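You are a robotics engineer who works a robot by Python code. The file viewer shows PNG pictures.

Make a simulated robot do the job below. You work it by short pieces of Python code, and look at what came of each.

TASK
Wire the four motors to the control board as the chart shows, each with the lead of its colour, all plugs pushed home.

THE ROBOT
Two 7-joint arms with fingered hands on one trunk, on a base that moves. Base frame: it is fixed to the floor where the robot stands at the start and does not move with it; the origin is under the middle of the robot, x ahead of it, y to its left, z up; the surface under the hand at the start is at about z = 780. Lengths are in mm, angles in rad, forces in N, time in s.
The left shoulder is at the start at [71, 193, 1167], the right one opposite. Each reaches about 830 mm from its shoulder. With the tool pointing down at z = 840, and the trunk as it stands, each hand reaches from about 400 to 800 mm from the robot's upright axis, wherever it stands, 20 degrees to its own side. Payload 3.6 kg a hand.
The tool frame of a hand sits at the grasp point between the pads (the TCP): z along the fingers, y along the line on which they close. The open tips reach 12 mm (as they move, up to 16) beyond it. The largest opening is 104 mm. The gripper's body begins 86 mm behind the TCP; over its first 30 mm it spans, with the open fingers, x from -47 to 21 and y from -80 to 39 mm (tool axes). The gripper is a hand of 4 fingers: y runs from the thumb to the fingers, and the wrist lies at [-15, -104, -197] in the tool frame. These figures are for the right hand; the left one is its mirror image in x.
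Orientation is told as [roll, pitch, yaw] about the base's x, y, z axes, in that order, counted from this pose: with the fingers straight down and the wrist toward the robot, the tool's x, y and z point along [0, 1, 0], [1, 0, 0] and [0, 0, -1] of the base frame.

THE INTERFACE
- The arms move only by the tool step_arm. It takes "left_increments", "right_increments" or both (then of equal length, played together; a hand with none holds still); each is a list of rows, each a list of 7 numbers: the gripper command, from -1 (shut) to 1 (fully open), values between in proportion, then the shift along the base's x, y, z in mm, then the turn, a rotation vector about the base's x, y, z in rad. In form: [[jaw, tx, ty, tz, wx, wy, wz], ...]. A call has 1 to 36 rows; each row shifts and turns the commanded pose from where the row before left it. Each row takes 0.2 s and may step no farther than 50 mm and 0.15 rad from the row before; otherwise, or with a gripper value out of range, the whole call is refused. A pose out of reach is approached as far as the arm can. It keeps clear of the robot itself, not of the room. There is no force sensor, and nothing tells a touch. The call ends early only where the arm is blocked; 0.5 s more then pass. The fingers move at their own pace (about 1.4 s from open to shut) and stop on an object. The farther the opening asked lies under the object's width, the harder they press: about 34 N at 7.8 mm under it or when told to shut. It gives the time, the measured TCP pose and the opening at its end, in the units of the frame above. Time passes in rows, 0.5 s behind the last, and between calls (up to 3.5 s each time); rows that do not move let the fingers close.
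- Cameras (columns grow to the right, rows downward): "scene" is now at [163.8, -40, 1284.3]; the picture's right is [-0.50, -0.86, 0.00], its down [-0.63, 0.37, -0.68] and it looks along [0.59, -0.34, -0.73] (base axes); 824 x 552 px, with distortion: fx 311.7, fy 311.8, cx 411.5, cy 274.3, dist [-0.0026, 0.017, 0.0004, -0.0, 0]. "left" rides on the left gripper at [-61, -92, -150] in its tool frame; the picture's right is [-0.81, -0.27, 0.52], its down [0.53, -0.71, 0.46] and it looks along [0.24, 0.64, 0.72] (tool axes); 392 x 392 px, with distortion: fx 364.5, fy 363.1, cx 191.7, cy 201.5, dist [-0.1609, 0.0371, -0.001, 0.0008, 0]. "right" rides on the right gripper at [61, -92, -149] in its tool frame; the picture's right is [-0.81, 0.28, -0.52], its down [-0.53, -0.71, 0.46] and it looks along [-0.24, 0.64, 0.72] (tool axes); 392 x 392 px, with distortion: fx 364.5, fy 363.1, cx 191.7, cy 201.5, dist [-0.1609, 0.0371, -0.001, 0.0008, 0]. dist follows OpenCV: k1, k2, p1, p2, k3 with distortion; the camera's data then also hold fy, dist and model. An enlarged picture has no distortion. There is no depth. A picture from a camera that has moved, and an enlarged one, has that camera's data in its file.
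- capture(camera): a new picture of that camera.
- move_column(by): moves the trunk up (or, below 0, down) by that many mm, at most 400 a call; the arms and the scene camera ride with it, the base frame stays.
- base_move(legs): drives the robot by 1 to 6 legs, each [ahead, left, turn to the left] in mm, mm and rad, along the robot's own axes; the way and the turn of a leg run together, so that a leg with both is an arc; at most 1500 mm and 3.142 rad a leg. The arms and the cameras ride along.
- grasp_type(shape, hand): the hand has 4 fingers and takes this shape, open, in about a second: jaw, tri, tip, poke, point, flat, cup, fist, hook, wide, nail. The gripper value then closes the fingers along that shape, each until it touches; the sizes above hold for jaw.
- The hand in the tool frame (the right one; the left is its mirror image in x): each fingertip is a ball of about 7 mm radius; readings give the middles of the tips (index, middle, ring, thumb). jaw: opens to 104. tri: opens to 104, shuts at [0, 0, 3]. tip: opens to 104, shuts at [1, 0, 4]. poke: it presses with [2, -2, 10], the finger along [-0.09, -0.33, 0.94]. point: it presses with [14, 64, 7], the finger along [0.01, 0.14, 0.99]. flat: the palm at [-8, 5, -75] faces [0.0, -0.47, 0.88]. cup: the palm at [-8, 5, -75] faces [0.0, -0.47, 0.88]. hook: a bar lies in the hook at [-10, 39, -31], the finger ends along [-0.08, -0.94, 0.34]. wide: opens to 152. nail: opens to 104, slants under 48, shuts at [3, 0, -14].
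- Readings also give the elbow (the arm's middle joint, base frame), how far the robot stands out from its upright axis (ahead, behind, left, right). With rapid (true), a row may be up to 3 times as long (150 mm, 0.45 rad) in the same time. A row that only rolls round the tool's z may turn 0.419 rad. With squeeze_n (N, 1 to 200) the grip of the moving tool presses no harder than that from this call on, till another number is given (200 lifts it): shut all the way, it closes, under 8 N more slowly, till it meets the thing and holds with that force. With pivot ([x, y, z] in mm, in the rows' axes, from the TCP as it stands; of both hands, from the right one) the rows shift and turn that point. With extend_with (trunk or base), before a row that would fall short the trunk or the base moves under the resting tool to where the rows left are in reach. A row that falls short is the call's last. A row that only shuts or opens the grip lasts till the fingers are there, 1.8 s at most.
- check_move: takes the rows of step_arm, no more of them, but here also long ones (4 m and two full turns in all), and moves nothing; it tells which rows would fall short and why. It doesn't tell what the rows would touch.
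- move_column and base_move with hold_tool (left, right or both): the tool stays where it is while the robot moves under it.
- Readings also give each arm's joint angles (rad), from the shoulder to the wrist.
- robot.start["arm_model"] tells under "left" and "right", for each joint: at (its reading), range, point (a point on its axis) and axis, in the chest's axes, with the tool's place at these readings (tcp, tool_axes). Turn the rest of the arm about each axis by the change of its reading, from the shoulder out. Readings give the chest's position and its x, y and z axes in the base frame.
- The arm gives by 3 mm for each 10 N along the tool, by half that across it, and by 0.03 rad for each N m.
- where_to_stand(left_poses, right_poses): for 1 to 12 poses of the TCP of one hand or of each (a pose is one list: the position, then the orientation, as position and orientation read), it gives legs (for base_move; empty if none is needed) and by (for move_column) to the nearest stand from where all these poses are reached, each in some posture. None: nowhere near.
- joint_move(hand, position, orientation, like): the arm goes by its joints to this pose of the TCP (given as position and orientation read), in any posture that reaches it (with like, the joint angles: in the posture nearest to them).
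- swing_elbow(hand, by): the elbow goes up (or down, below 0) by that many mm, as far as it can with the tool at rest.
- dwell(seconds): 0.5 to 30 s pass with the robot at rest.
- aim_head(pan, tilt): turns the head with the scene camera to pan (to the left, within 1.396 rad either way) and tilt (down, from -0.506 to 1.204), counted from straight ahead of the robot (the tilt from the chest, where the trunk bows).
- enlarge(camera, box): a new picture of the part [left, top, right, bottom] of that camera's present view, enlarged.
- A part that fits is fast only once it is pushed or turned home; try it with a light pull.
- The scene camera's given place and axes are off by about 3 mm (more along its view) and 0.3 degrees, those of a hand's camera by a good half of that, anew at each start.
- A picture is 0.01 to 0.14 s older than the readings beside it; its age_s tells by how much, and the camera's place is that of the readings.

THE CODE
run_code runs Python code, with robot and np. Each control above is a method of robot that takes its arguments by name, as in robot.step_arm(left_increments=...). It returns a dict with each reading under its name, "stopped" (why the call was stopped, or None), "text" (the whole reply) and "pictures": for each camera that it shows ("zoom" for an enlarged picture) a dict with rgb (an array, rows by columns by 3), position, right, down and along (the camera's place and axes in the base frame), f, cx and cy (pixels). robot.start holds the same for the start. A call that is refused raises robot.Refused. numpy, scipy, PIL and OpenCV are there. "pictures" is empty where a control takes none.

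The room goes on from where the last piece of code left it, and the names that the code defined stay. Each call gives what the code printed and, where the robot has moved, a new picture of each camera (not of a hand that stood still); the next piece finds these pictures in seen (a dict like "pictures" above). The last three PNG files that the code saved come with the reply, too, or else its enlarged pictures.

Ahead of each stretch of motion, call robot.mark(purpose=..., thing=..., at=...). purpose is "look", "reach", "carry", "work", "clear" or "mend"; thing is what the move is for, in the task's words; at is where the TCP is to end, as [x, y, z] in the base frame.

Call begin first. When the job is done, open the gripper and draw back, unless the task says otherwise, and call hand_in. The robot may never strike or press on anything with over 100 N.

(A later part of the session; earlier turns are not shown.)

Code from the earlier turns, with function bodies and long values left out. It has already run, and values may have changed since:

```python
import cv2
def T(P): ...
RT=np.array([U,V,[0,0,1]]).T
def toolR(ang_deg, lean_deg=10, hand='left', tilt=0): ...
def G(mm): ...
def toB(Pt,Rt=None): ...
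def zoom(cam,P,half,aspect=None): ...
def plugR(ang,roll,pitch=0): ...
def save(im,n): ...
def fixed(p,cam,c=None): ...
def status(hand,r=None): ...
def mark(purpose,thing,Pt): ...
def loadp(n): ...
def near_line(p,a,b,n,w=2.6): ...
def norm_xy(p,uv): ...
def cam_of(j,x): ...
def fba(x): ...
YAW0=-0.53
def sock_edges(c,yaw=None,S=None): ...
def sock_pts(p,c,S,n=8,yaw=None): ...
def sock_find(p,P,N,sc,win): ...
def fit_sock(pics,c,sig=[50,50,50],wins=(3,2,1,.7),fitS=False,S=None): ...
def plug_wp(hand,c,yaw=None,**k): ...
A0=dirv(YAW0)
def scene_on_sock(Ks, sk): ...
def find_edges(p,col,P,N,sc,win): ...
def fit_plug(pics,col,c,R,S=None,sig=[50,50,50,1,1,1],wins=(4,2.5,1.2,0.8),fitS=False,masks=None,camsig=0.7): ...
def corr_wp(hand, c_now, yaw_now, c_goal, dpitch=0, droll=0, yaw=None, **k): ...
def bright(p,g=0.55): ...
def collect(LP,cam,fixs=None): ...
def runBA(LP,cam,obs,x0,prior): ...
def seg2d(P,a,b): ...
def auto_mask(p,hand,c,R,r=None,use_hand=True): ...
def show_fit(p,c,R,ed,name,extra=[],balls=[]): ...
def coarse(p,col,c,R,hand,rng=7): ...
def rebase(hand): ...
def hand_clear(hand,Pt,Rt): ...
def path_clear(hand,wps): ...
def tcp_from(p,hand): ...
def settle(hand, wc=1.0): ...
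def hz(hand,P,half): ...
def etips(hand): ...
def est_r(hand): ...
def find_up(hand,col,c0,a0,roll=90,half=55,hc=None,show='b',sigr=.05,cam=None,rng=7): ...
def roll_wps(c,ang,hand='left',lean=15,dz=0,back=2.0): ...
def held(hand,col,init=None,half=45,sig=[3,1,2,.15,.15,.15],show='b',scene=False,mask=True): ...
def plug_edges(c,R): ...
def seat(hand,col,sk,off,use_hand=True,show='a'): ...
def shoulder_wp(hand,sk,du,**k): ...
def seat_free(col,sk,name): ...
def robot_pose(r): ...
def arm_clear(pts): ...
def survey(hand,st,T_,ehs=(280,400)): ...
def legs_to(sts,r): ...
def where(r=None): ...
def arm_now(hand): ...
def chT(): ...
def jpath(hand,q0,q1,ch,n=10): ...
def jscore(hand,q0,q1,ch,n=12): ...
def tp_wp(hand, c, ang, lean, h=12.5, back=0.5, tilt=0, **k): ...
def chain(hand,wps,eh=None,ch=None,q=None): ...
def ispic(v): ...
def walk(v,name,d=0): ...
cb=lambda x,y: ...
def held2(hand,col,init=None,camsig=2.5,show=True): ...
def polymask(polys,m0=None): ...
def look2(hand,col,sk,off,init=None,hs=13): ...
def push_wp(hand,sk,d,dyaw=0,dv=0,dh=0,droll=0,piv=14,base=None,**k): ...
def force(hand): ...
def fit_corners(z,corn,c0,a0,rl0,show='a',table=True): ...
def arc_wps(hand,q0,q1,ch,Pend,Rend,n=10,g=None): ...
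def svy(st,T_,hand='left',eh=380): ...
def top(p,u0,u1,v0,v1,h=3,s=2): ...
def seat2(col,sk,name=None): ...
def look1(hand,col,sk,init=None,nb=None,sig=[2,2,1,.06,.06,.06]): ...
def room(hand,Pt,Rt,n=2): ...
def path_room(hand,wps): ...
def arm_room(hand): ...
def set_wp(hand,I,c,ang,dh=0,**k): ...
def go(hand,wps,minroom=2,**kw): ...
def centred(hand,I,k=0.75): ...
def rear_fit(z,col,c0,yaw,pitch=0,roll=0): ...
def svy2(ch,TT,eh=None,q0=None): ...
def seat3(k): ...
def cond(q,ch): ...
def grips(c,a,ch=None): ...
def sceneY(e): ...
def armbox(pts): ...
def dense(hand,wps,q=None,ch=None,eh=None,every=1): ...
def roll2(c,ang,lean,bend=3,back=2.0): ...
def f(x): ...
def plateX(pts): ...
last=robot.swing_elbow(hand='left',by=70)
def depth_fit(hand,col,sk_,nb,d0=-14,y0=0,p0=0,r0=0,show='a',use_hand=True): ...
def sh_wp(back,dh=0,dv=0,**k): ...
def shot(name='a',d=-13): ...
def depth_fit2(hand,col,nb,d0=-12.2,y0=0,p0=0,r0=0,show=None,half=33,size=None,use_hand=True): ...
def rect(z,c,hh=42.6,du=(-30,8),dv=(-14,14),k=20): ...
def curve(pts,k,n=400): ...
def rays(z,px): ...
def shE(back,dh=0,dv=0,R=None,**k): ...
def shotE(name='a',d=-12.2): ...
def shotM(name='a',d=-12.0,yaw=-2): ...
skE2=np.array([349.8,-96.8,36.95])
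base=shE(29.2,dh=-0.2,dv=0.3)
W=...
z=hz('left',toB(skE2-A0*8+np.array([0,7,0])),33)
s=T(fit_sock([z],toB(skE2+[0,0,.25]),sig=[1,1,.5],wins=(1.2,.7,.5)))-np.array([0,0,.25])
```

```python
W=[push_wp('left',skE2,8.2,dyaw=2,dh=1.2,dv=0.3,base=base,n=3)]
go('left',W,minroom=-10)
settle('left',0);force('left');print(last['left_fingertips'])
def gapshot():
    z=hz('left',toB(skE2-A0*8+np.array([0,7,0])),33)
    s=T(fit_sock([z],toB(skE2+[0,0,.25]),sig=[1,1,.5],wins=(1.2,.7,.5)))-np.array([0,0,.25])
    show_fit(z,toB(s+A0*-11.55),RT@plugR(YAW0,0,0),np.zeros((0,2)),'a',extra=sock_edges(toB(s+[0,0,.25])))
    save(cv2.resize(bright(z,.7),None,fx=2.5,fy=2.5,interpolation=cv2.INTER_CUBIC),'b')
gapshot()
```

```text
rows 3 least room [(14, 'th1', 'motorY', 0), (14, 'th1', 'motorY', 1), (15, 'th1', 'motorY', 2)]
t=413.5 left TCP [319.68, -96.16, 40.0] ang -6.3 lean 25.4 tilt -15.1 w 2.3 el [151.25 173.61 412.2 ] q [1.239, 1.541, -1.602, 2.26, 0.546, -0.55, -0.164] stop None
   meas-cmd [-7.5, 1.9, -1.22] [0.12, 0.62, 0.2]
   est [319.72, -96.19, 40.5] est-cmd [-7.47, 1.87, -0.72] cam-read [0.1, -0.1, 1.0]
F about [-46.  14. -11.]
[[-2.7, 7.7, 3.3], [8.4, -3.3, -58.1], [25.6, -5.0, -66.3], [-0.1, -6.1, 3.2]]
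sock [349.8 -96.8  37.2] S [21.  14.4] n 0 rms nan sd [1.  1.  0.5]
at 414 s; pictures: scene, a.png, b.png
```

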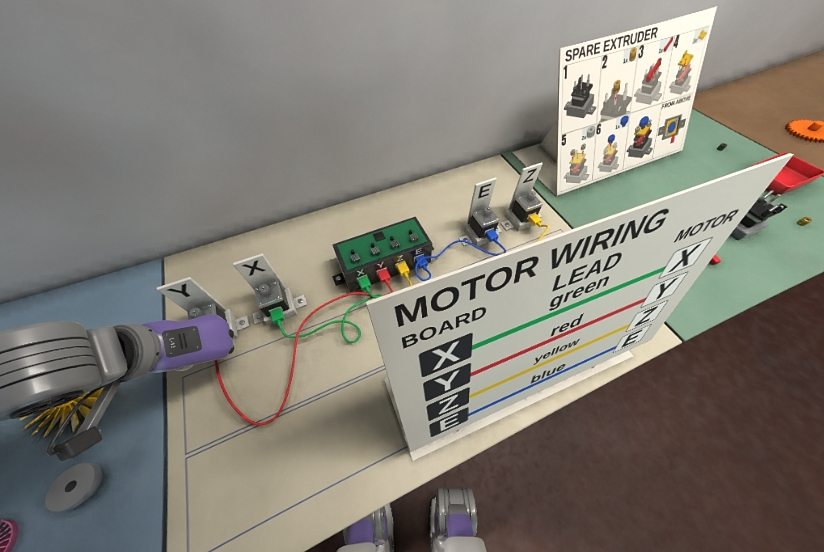

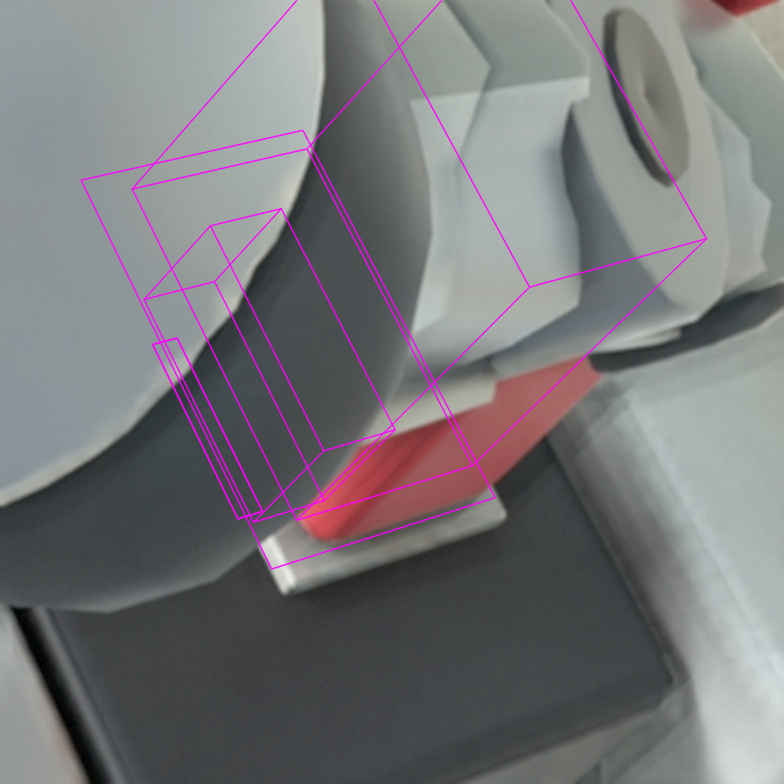

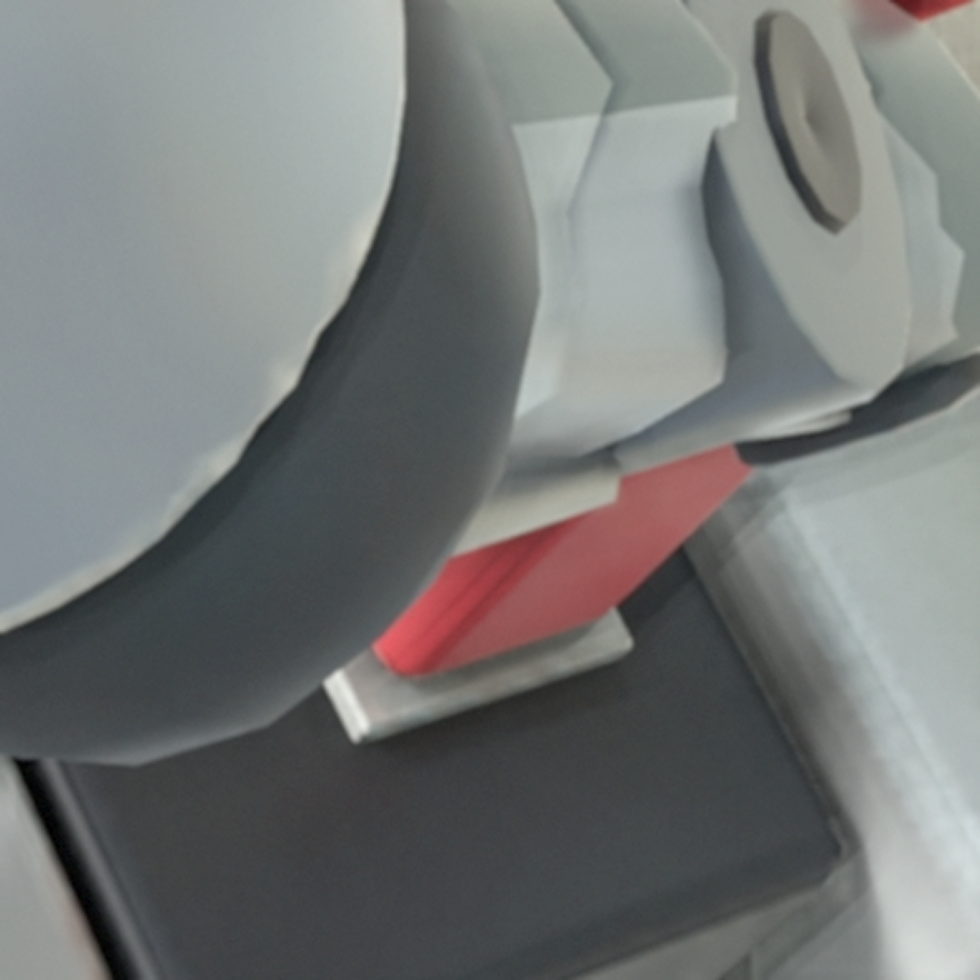

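```python
endp=np.array([300,10,235.])
mark('clear','red plug in motor Y',endp)
W=[push_wp('left',skE2,1.4,dyaw=2,dh=0.6,dv=1.3,base=base,n=3),
   push_wp('left',skE2,1.2,dyaw=2,dh=0.6,dv=1.3,base=base,g=G(12),n=1),
   push_wp('left',skE2,-2.5,dyaw=1.5,dh=1.2,dv=1.3,base=base,n=2),
   shE(38,dh=25,dv=5,g=G(16),n=2),
   dict(p=np.array([308,-72,125.]),R=toolR(2,22,'left',10),g=G(35),n=2),
   dict(p=endp,R=toolR(8,14,'left',0),g=G(90),n=5)]
dense('left',W,every=2)
go('left',W,minroom=-10);settle('left',1);arm_room('left')
ims=[]
for k in ['mY','gX','bX','bY','bZ','bE','mE','mZ']:
    try: ims.append(cv2.resize(seat3(k),(400,400),interpolation=cv2.INTER_CUBIC))
    except Exception as e: print(k,e);ims.append(np.zeros((400,400,3),np.uint8))
save(np.vstack([np.hstack(ims[:4]),np.hstack(ims[4:])]),'b')
z=fixed(zoom('scene',toB(np.array([300,-400,30.])),215),'scene')
save(cv2.resize(z['rgb'],None,fx=2,fy=2,interpolation=cv2.INTER_CUBIC),'c')
```

```text
0 [325. -98.  41.] e 0.0 [ 1.24  1.54 -1.6   2.25  0.54 -0.54 -0.16] el 409 (110, 'fore', 'plateY') [(17, 'th1', 'motorY')]
2 [320. -97.  41.] e 0.0 [ 1.23  1.54 -1.6   2.26  0.52 -0.54 -0.14] el 410 (113, 'fore', 'plateY') [(20, 'c2', 'motorY')]
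4 [318. -97.  41.] e 0.0 [ 1.23  1.55 -1.61  2.27  0.51 -0.54 -0.14] el 411 (115, 'fore', 'plateY') [(22, 'c2', 'motorY')]
6 [313. -95.  53.] e 0.0 [ 1.24  1.59 -1.59  2.31  0.56 -0.54 -0.2 ] el 420 (126, 'fore', 'plateY') [(28, 'th1', 'motorY')]
8 [309. -82.  95.] e 0.0 [ 1.26  1.73 -1.5   2.37  0.89 -0.51 -0.42] el 451 (156, 'fore', 'plateY') [(48, 'ix1', 'motorY')]
10 [306. -56. 147.] e 0.0 [ 1.29  1.92 -1.39  2.36  1.5  -0.48 -0.85] el 491 (201, 'fore', 'plateY') [(78, 'c2', 'plateY')]
12 [303. -23. 191.] e 0.0 [ 1.47  2.06 -1.42  2.3   1.97 -0.63 -1.22] el 500 (212, 'upper', 'chart') [(102, 'ix1', 'plateY')]
14 [300.  10. 235.] e 0.0 [ 1.59  2.15 -1.39  2.2   2.22 -0.84 -1.35] el 498 (212, 'upper', 'chart') [(145, 'ix1', 'plateY')]
rows 15 least room [(17, 'th1', 'motorY', 0), (19, 'c2', 'motorY', 1), (20, 'c2', 'motorY', 2)]
t=418.0 left TCP [300.64, 10.64, 235.3] ang 8.1 lean 14.3 tilt -0.1 w 94.6 el [-13.36 198.57 501.2 ] q [1.574, 2.162, -1.381, 2.204, 2.231, -0.834, -1.367] stop None
   meas-cmd [0.64, 0.64, 0.3] [0.15, -0.25, 0.08]
   est [300.44, 9.9, 235.57] est-cmd [0.44, -0.1, 0.57] cam-read [0.0, -1.6, 1.1]
arm room [(213, 'upper', 'chart'), (286, 'fore', 'wall')] hand [(145, 'ix1', 'plateY')]
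sock [348.5  -97.17  37.2 ] S [21.  14.4] n 19 rms 0.094 sd [0.04 0.05 0.  ]
mY T=[336.86 -96.94  36.95] yaw -0.1 pitch -0.8 roll -1.6 S [21.2  18.57 11.68] front-sock [-1.04  0.2  -0.11] 36 0.027
sock [ 347.74 -206.62   37.2 ] S [21.  14.4] n 22 rms 0.078 sd [0.04 0.03 0.  ]
gX T=[ 336.12 -206.87   36.95] yaw -0.4 pitch -1.2 roll -0.6 S [21.15 18.49 11.68] front-sock [-1.05 -0.32 -0.03] 36 0.042
sock [ 346.64 -370.98   37.2 ] S [21.  14.4] n 24 rms 0.058 sd [0.04 0.03 0.  ]
bX T=[ 334.75 -371.36   36.95] yaw 0.2 pitch 0.4 roll -1.8 S [20.82 18.57 12.23] front-sock [-1.49 -0.35 -0.33] 36 0.114
sock [ 346.31 -410.93   37.2 ] S [21.  14.4] n 18 rms 0.106 sd [0.04 0.04 0.  ]
bY T=[ 334.77 -410.92   36.95] yaw 0.0 pitch -0.1 roll 0.5 S [20.76 18.55 12.44] front-sock [-1.16  0.01 -0.24] 33 0.054
sock [ 346.06 -450.81   37.2 ] S [21.  14.4] n 20 rms 0.106 sd [0.04 0.04 0.  ]
bZ T=[ 334.02 -450.71   36.95] yaw 0.0 pitch -1.5 roll 0.6 S [20.79 18.54 12.46] front-sock [-1.65  0.1   0.02] 35 0.059
sock [ 345.79 -490.66   37.2 ] S [21.  14.4] n 18 rms 0.092 sd [0.04 0.05 0.  ]
bE T=[ 334.23 -490.57   36.95] yaw -0.1 pitch -0.5 roll 0.4 S [21.1  18.44 11.85] front-sock [-1.01  0.07 -0.17] 31 0.072
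sock [ 344.59 -654.94   37.2 ] S [21.  14.4] n 19 rms 0.060 sd [0.04 0.06 0.  ]
mE T=[ 332.93 -654.53   36.95] yaw -0.5 pitch -0.5 roll -1.6 S [21.18 18.32 11.65] front-sock [-1.07  0.31 -0.16] 36 0.031
sock [ 343.81 -764.56   37.2 ] S [21.  14.4] n 19 rms 0.081 sd [0.04 0.08 0.  ]
mZ T=[ 331.7  -764.17   36.95] yaw 1.0 pitch -0.2 roll -1.2 S [21.35 18.29 11.55] front-sock [-1.44  0.59 -0.22] 35 0.039
at 418 s; pictures: scene, left, b.png, c.png
```

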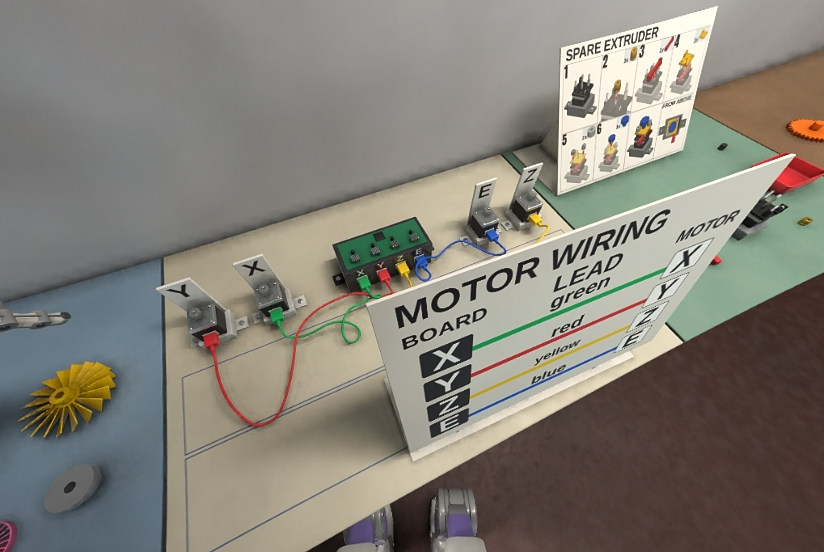

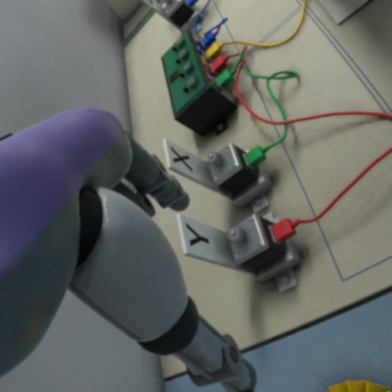

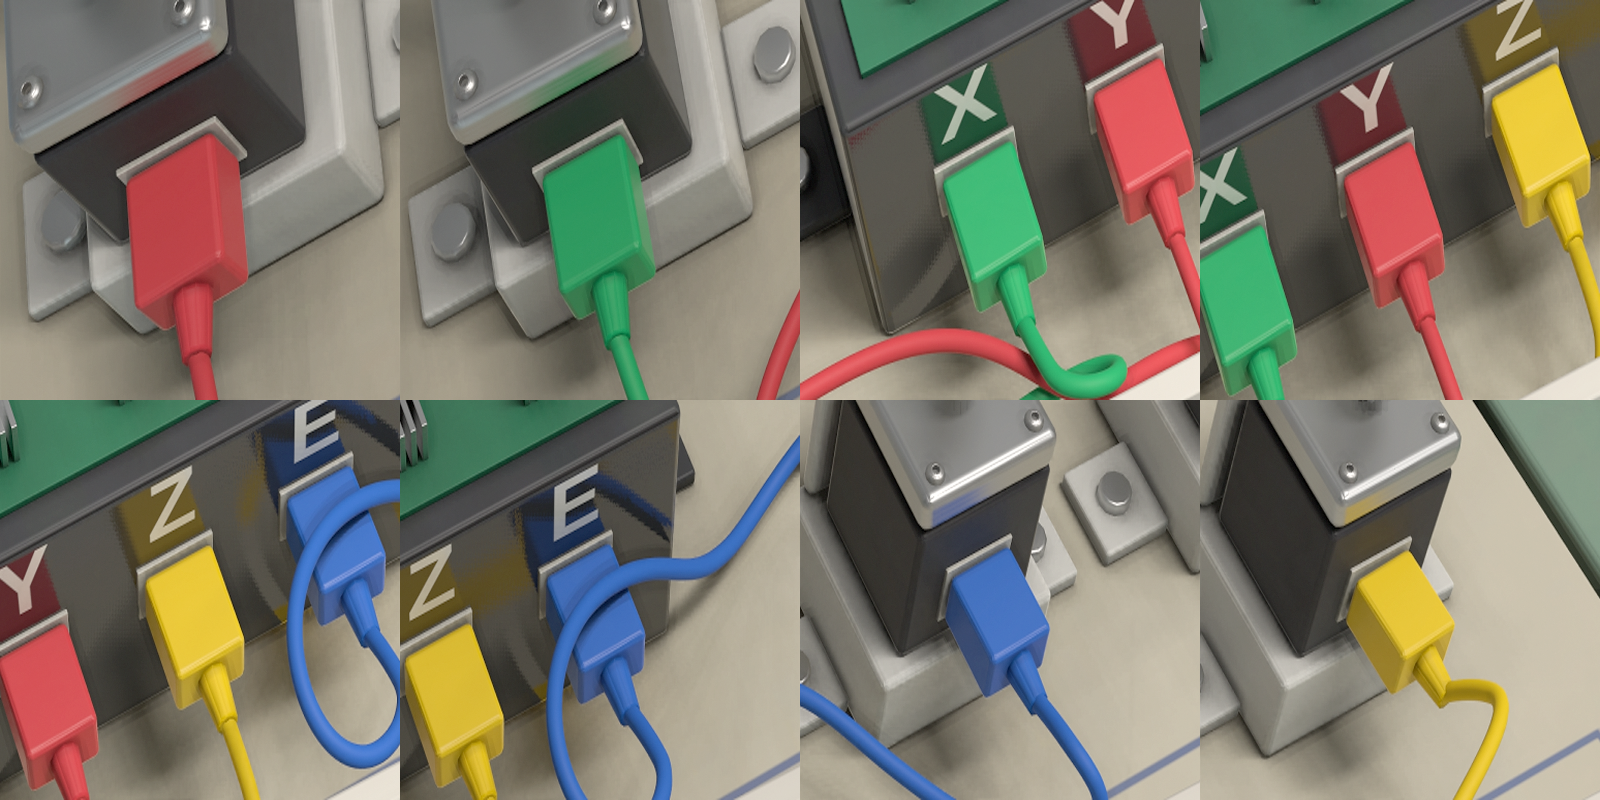

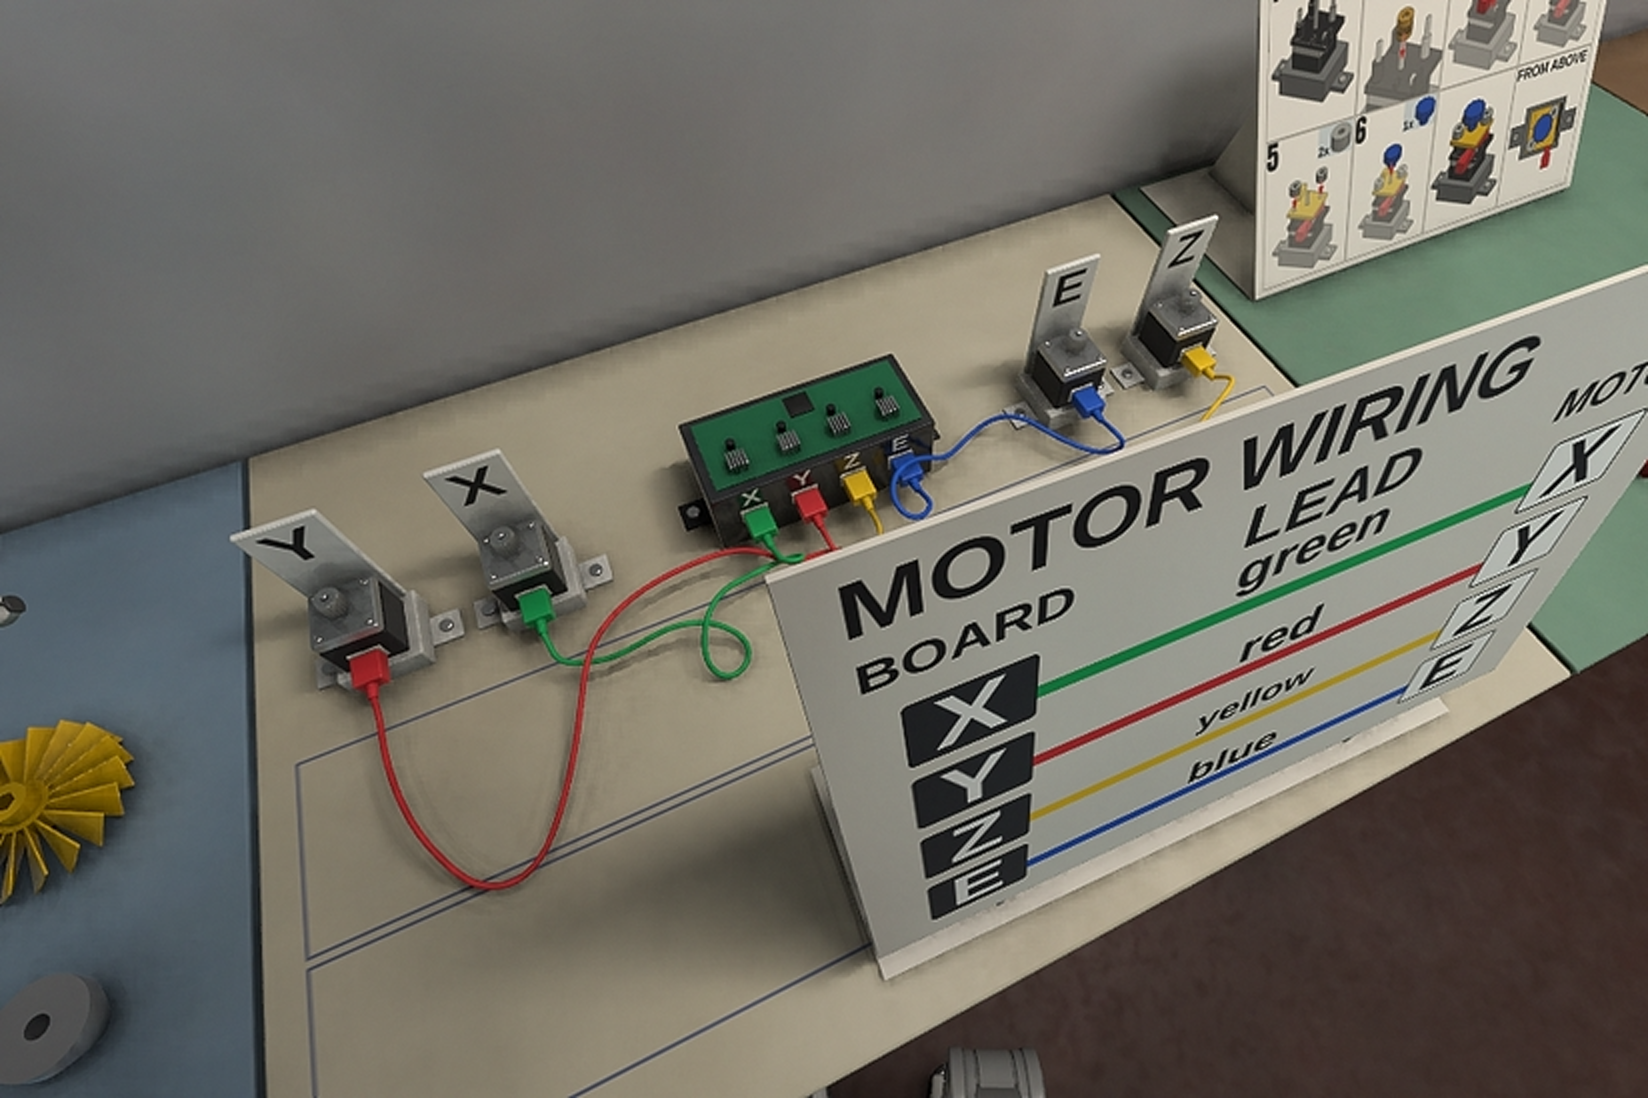

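```python
status('right');arm_room('right');print(last['right_fingertips'],last['right_grip_width'])
r=robot.capture(camera='right');save(cv2.resize(r['pictures']['right']['rgb'],None,fx=2,fy=2,interpolation=cv2.INTER_CUBIC),'a')
```

```text
t=418.0 right TCP [-115.65, -798.8, 328.9] ang -155.0 lean 0.2 tilt 0.1 w 27.8 el [-417.39 -555.17  530.7 ] q [1.656, 2.564, -1.122, 2.421, 1.501, -1.045, 0.792] stop None
arm room [(209, 'upper', 'chart'), (278, 'fore', 'chart')] hand [(211, 'ix1', 'chart')]
[[-0.3, 20.5, 4.5], [-9.1, -4.6, -47.1], [-25.2, -6.5, -55.1], [-0.3, -20.1, 2.8]] 27.8
at 418 s; pictures: a.png
```

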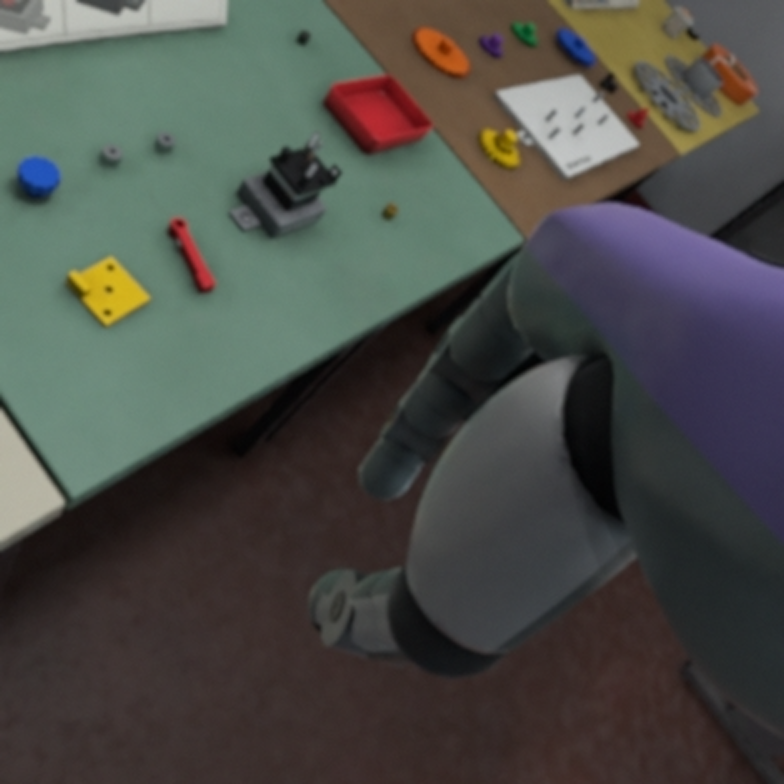

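Request:
hand_in()

```text
Handed in.
```

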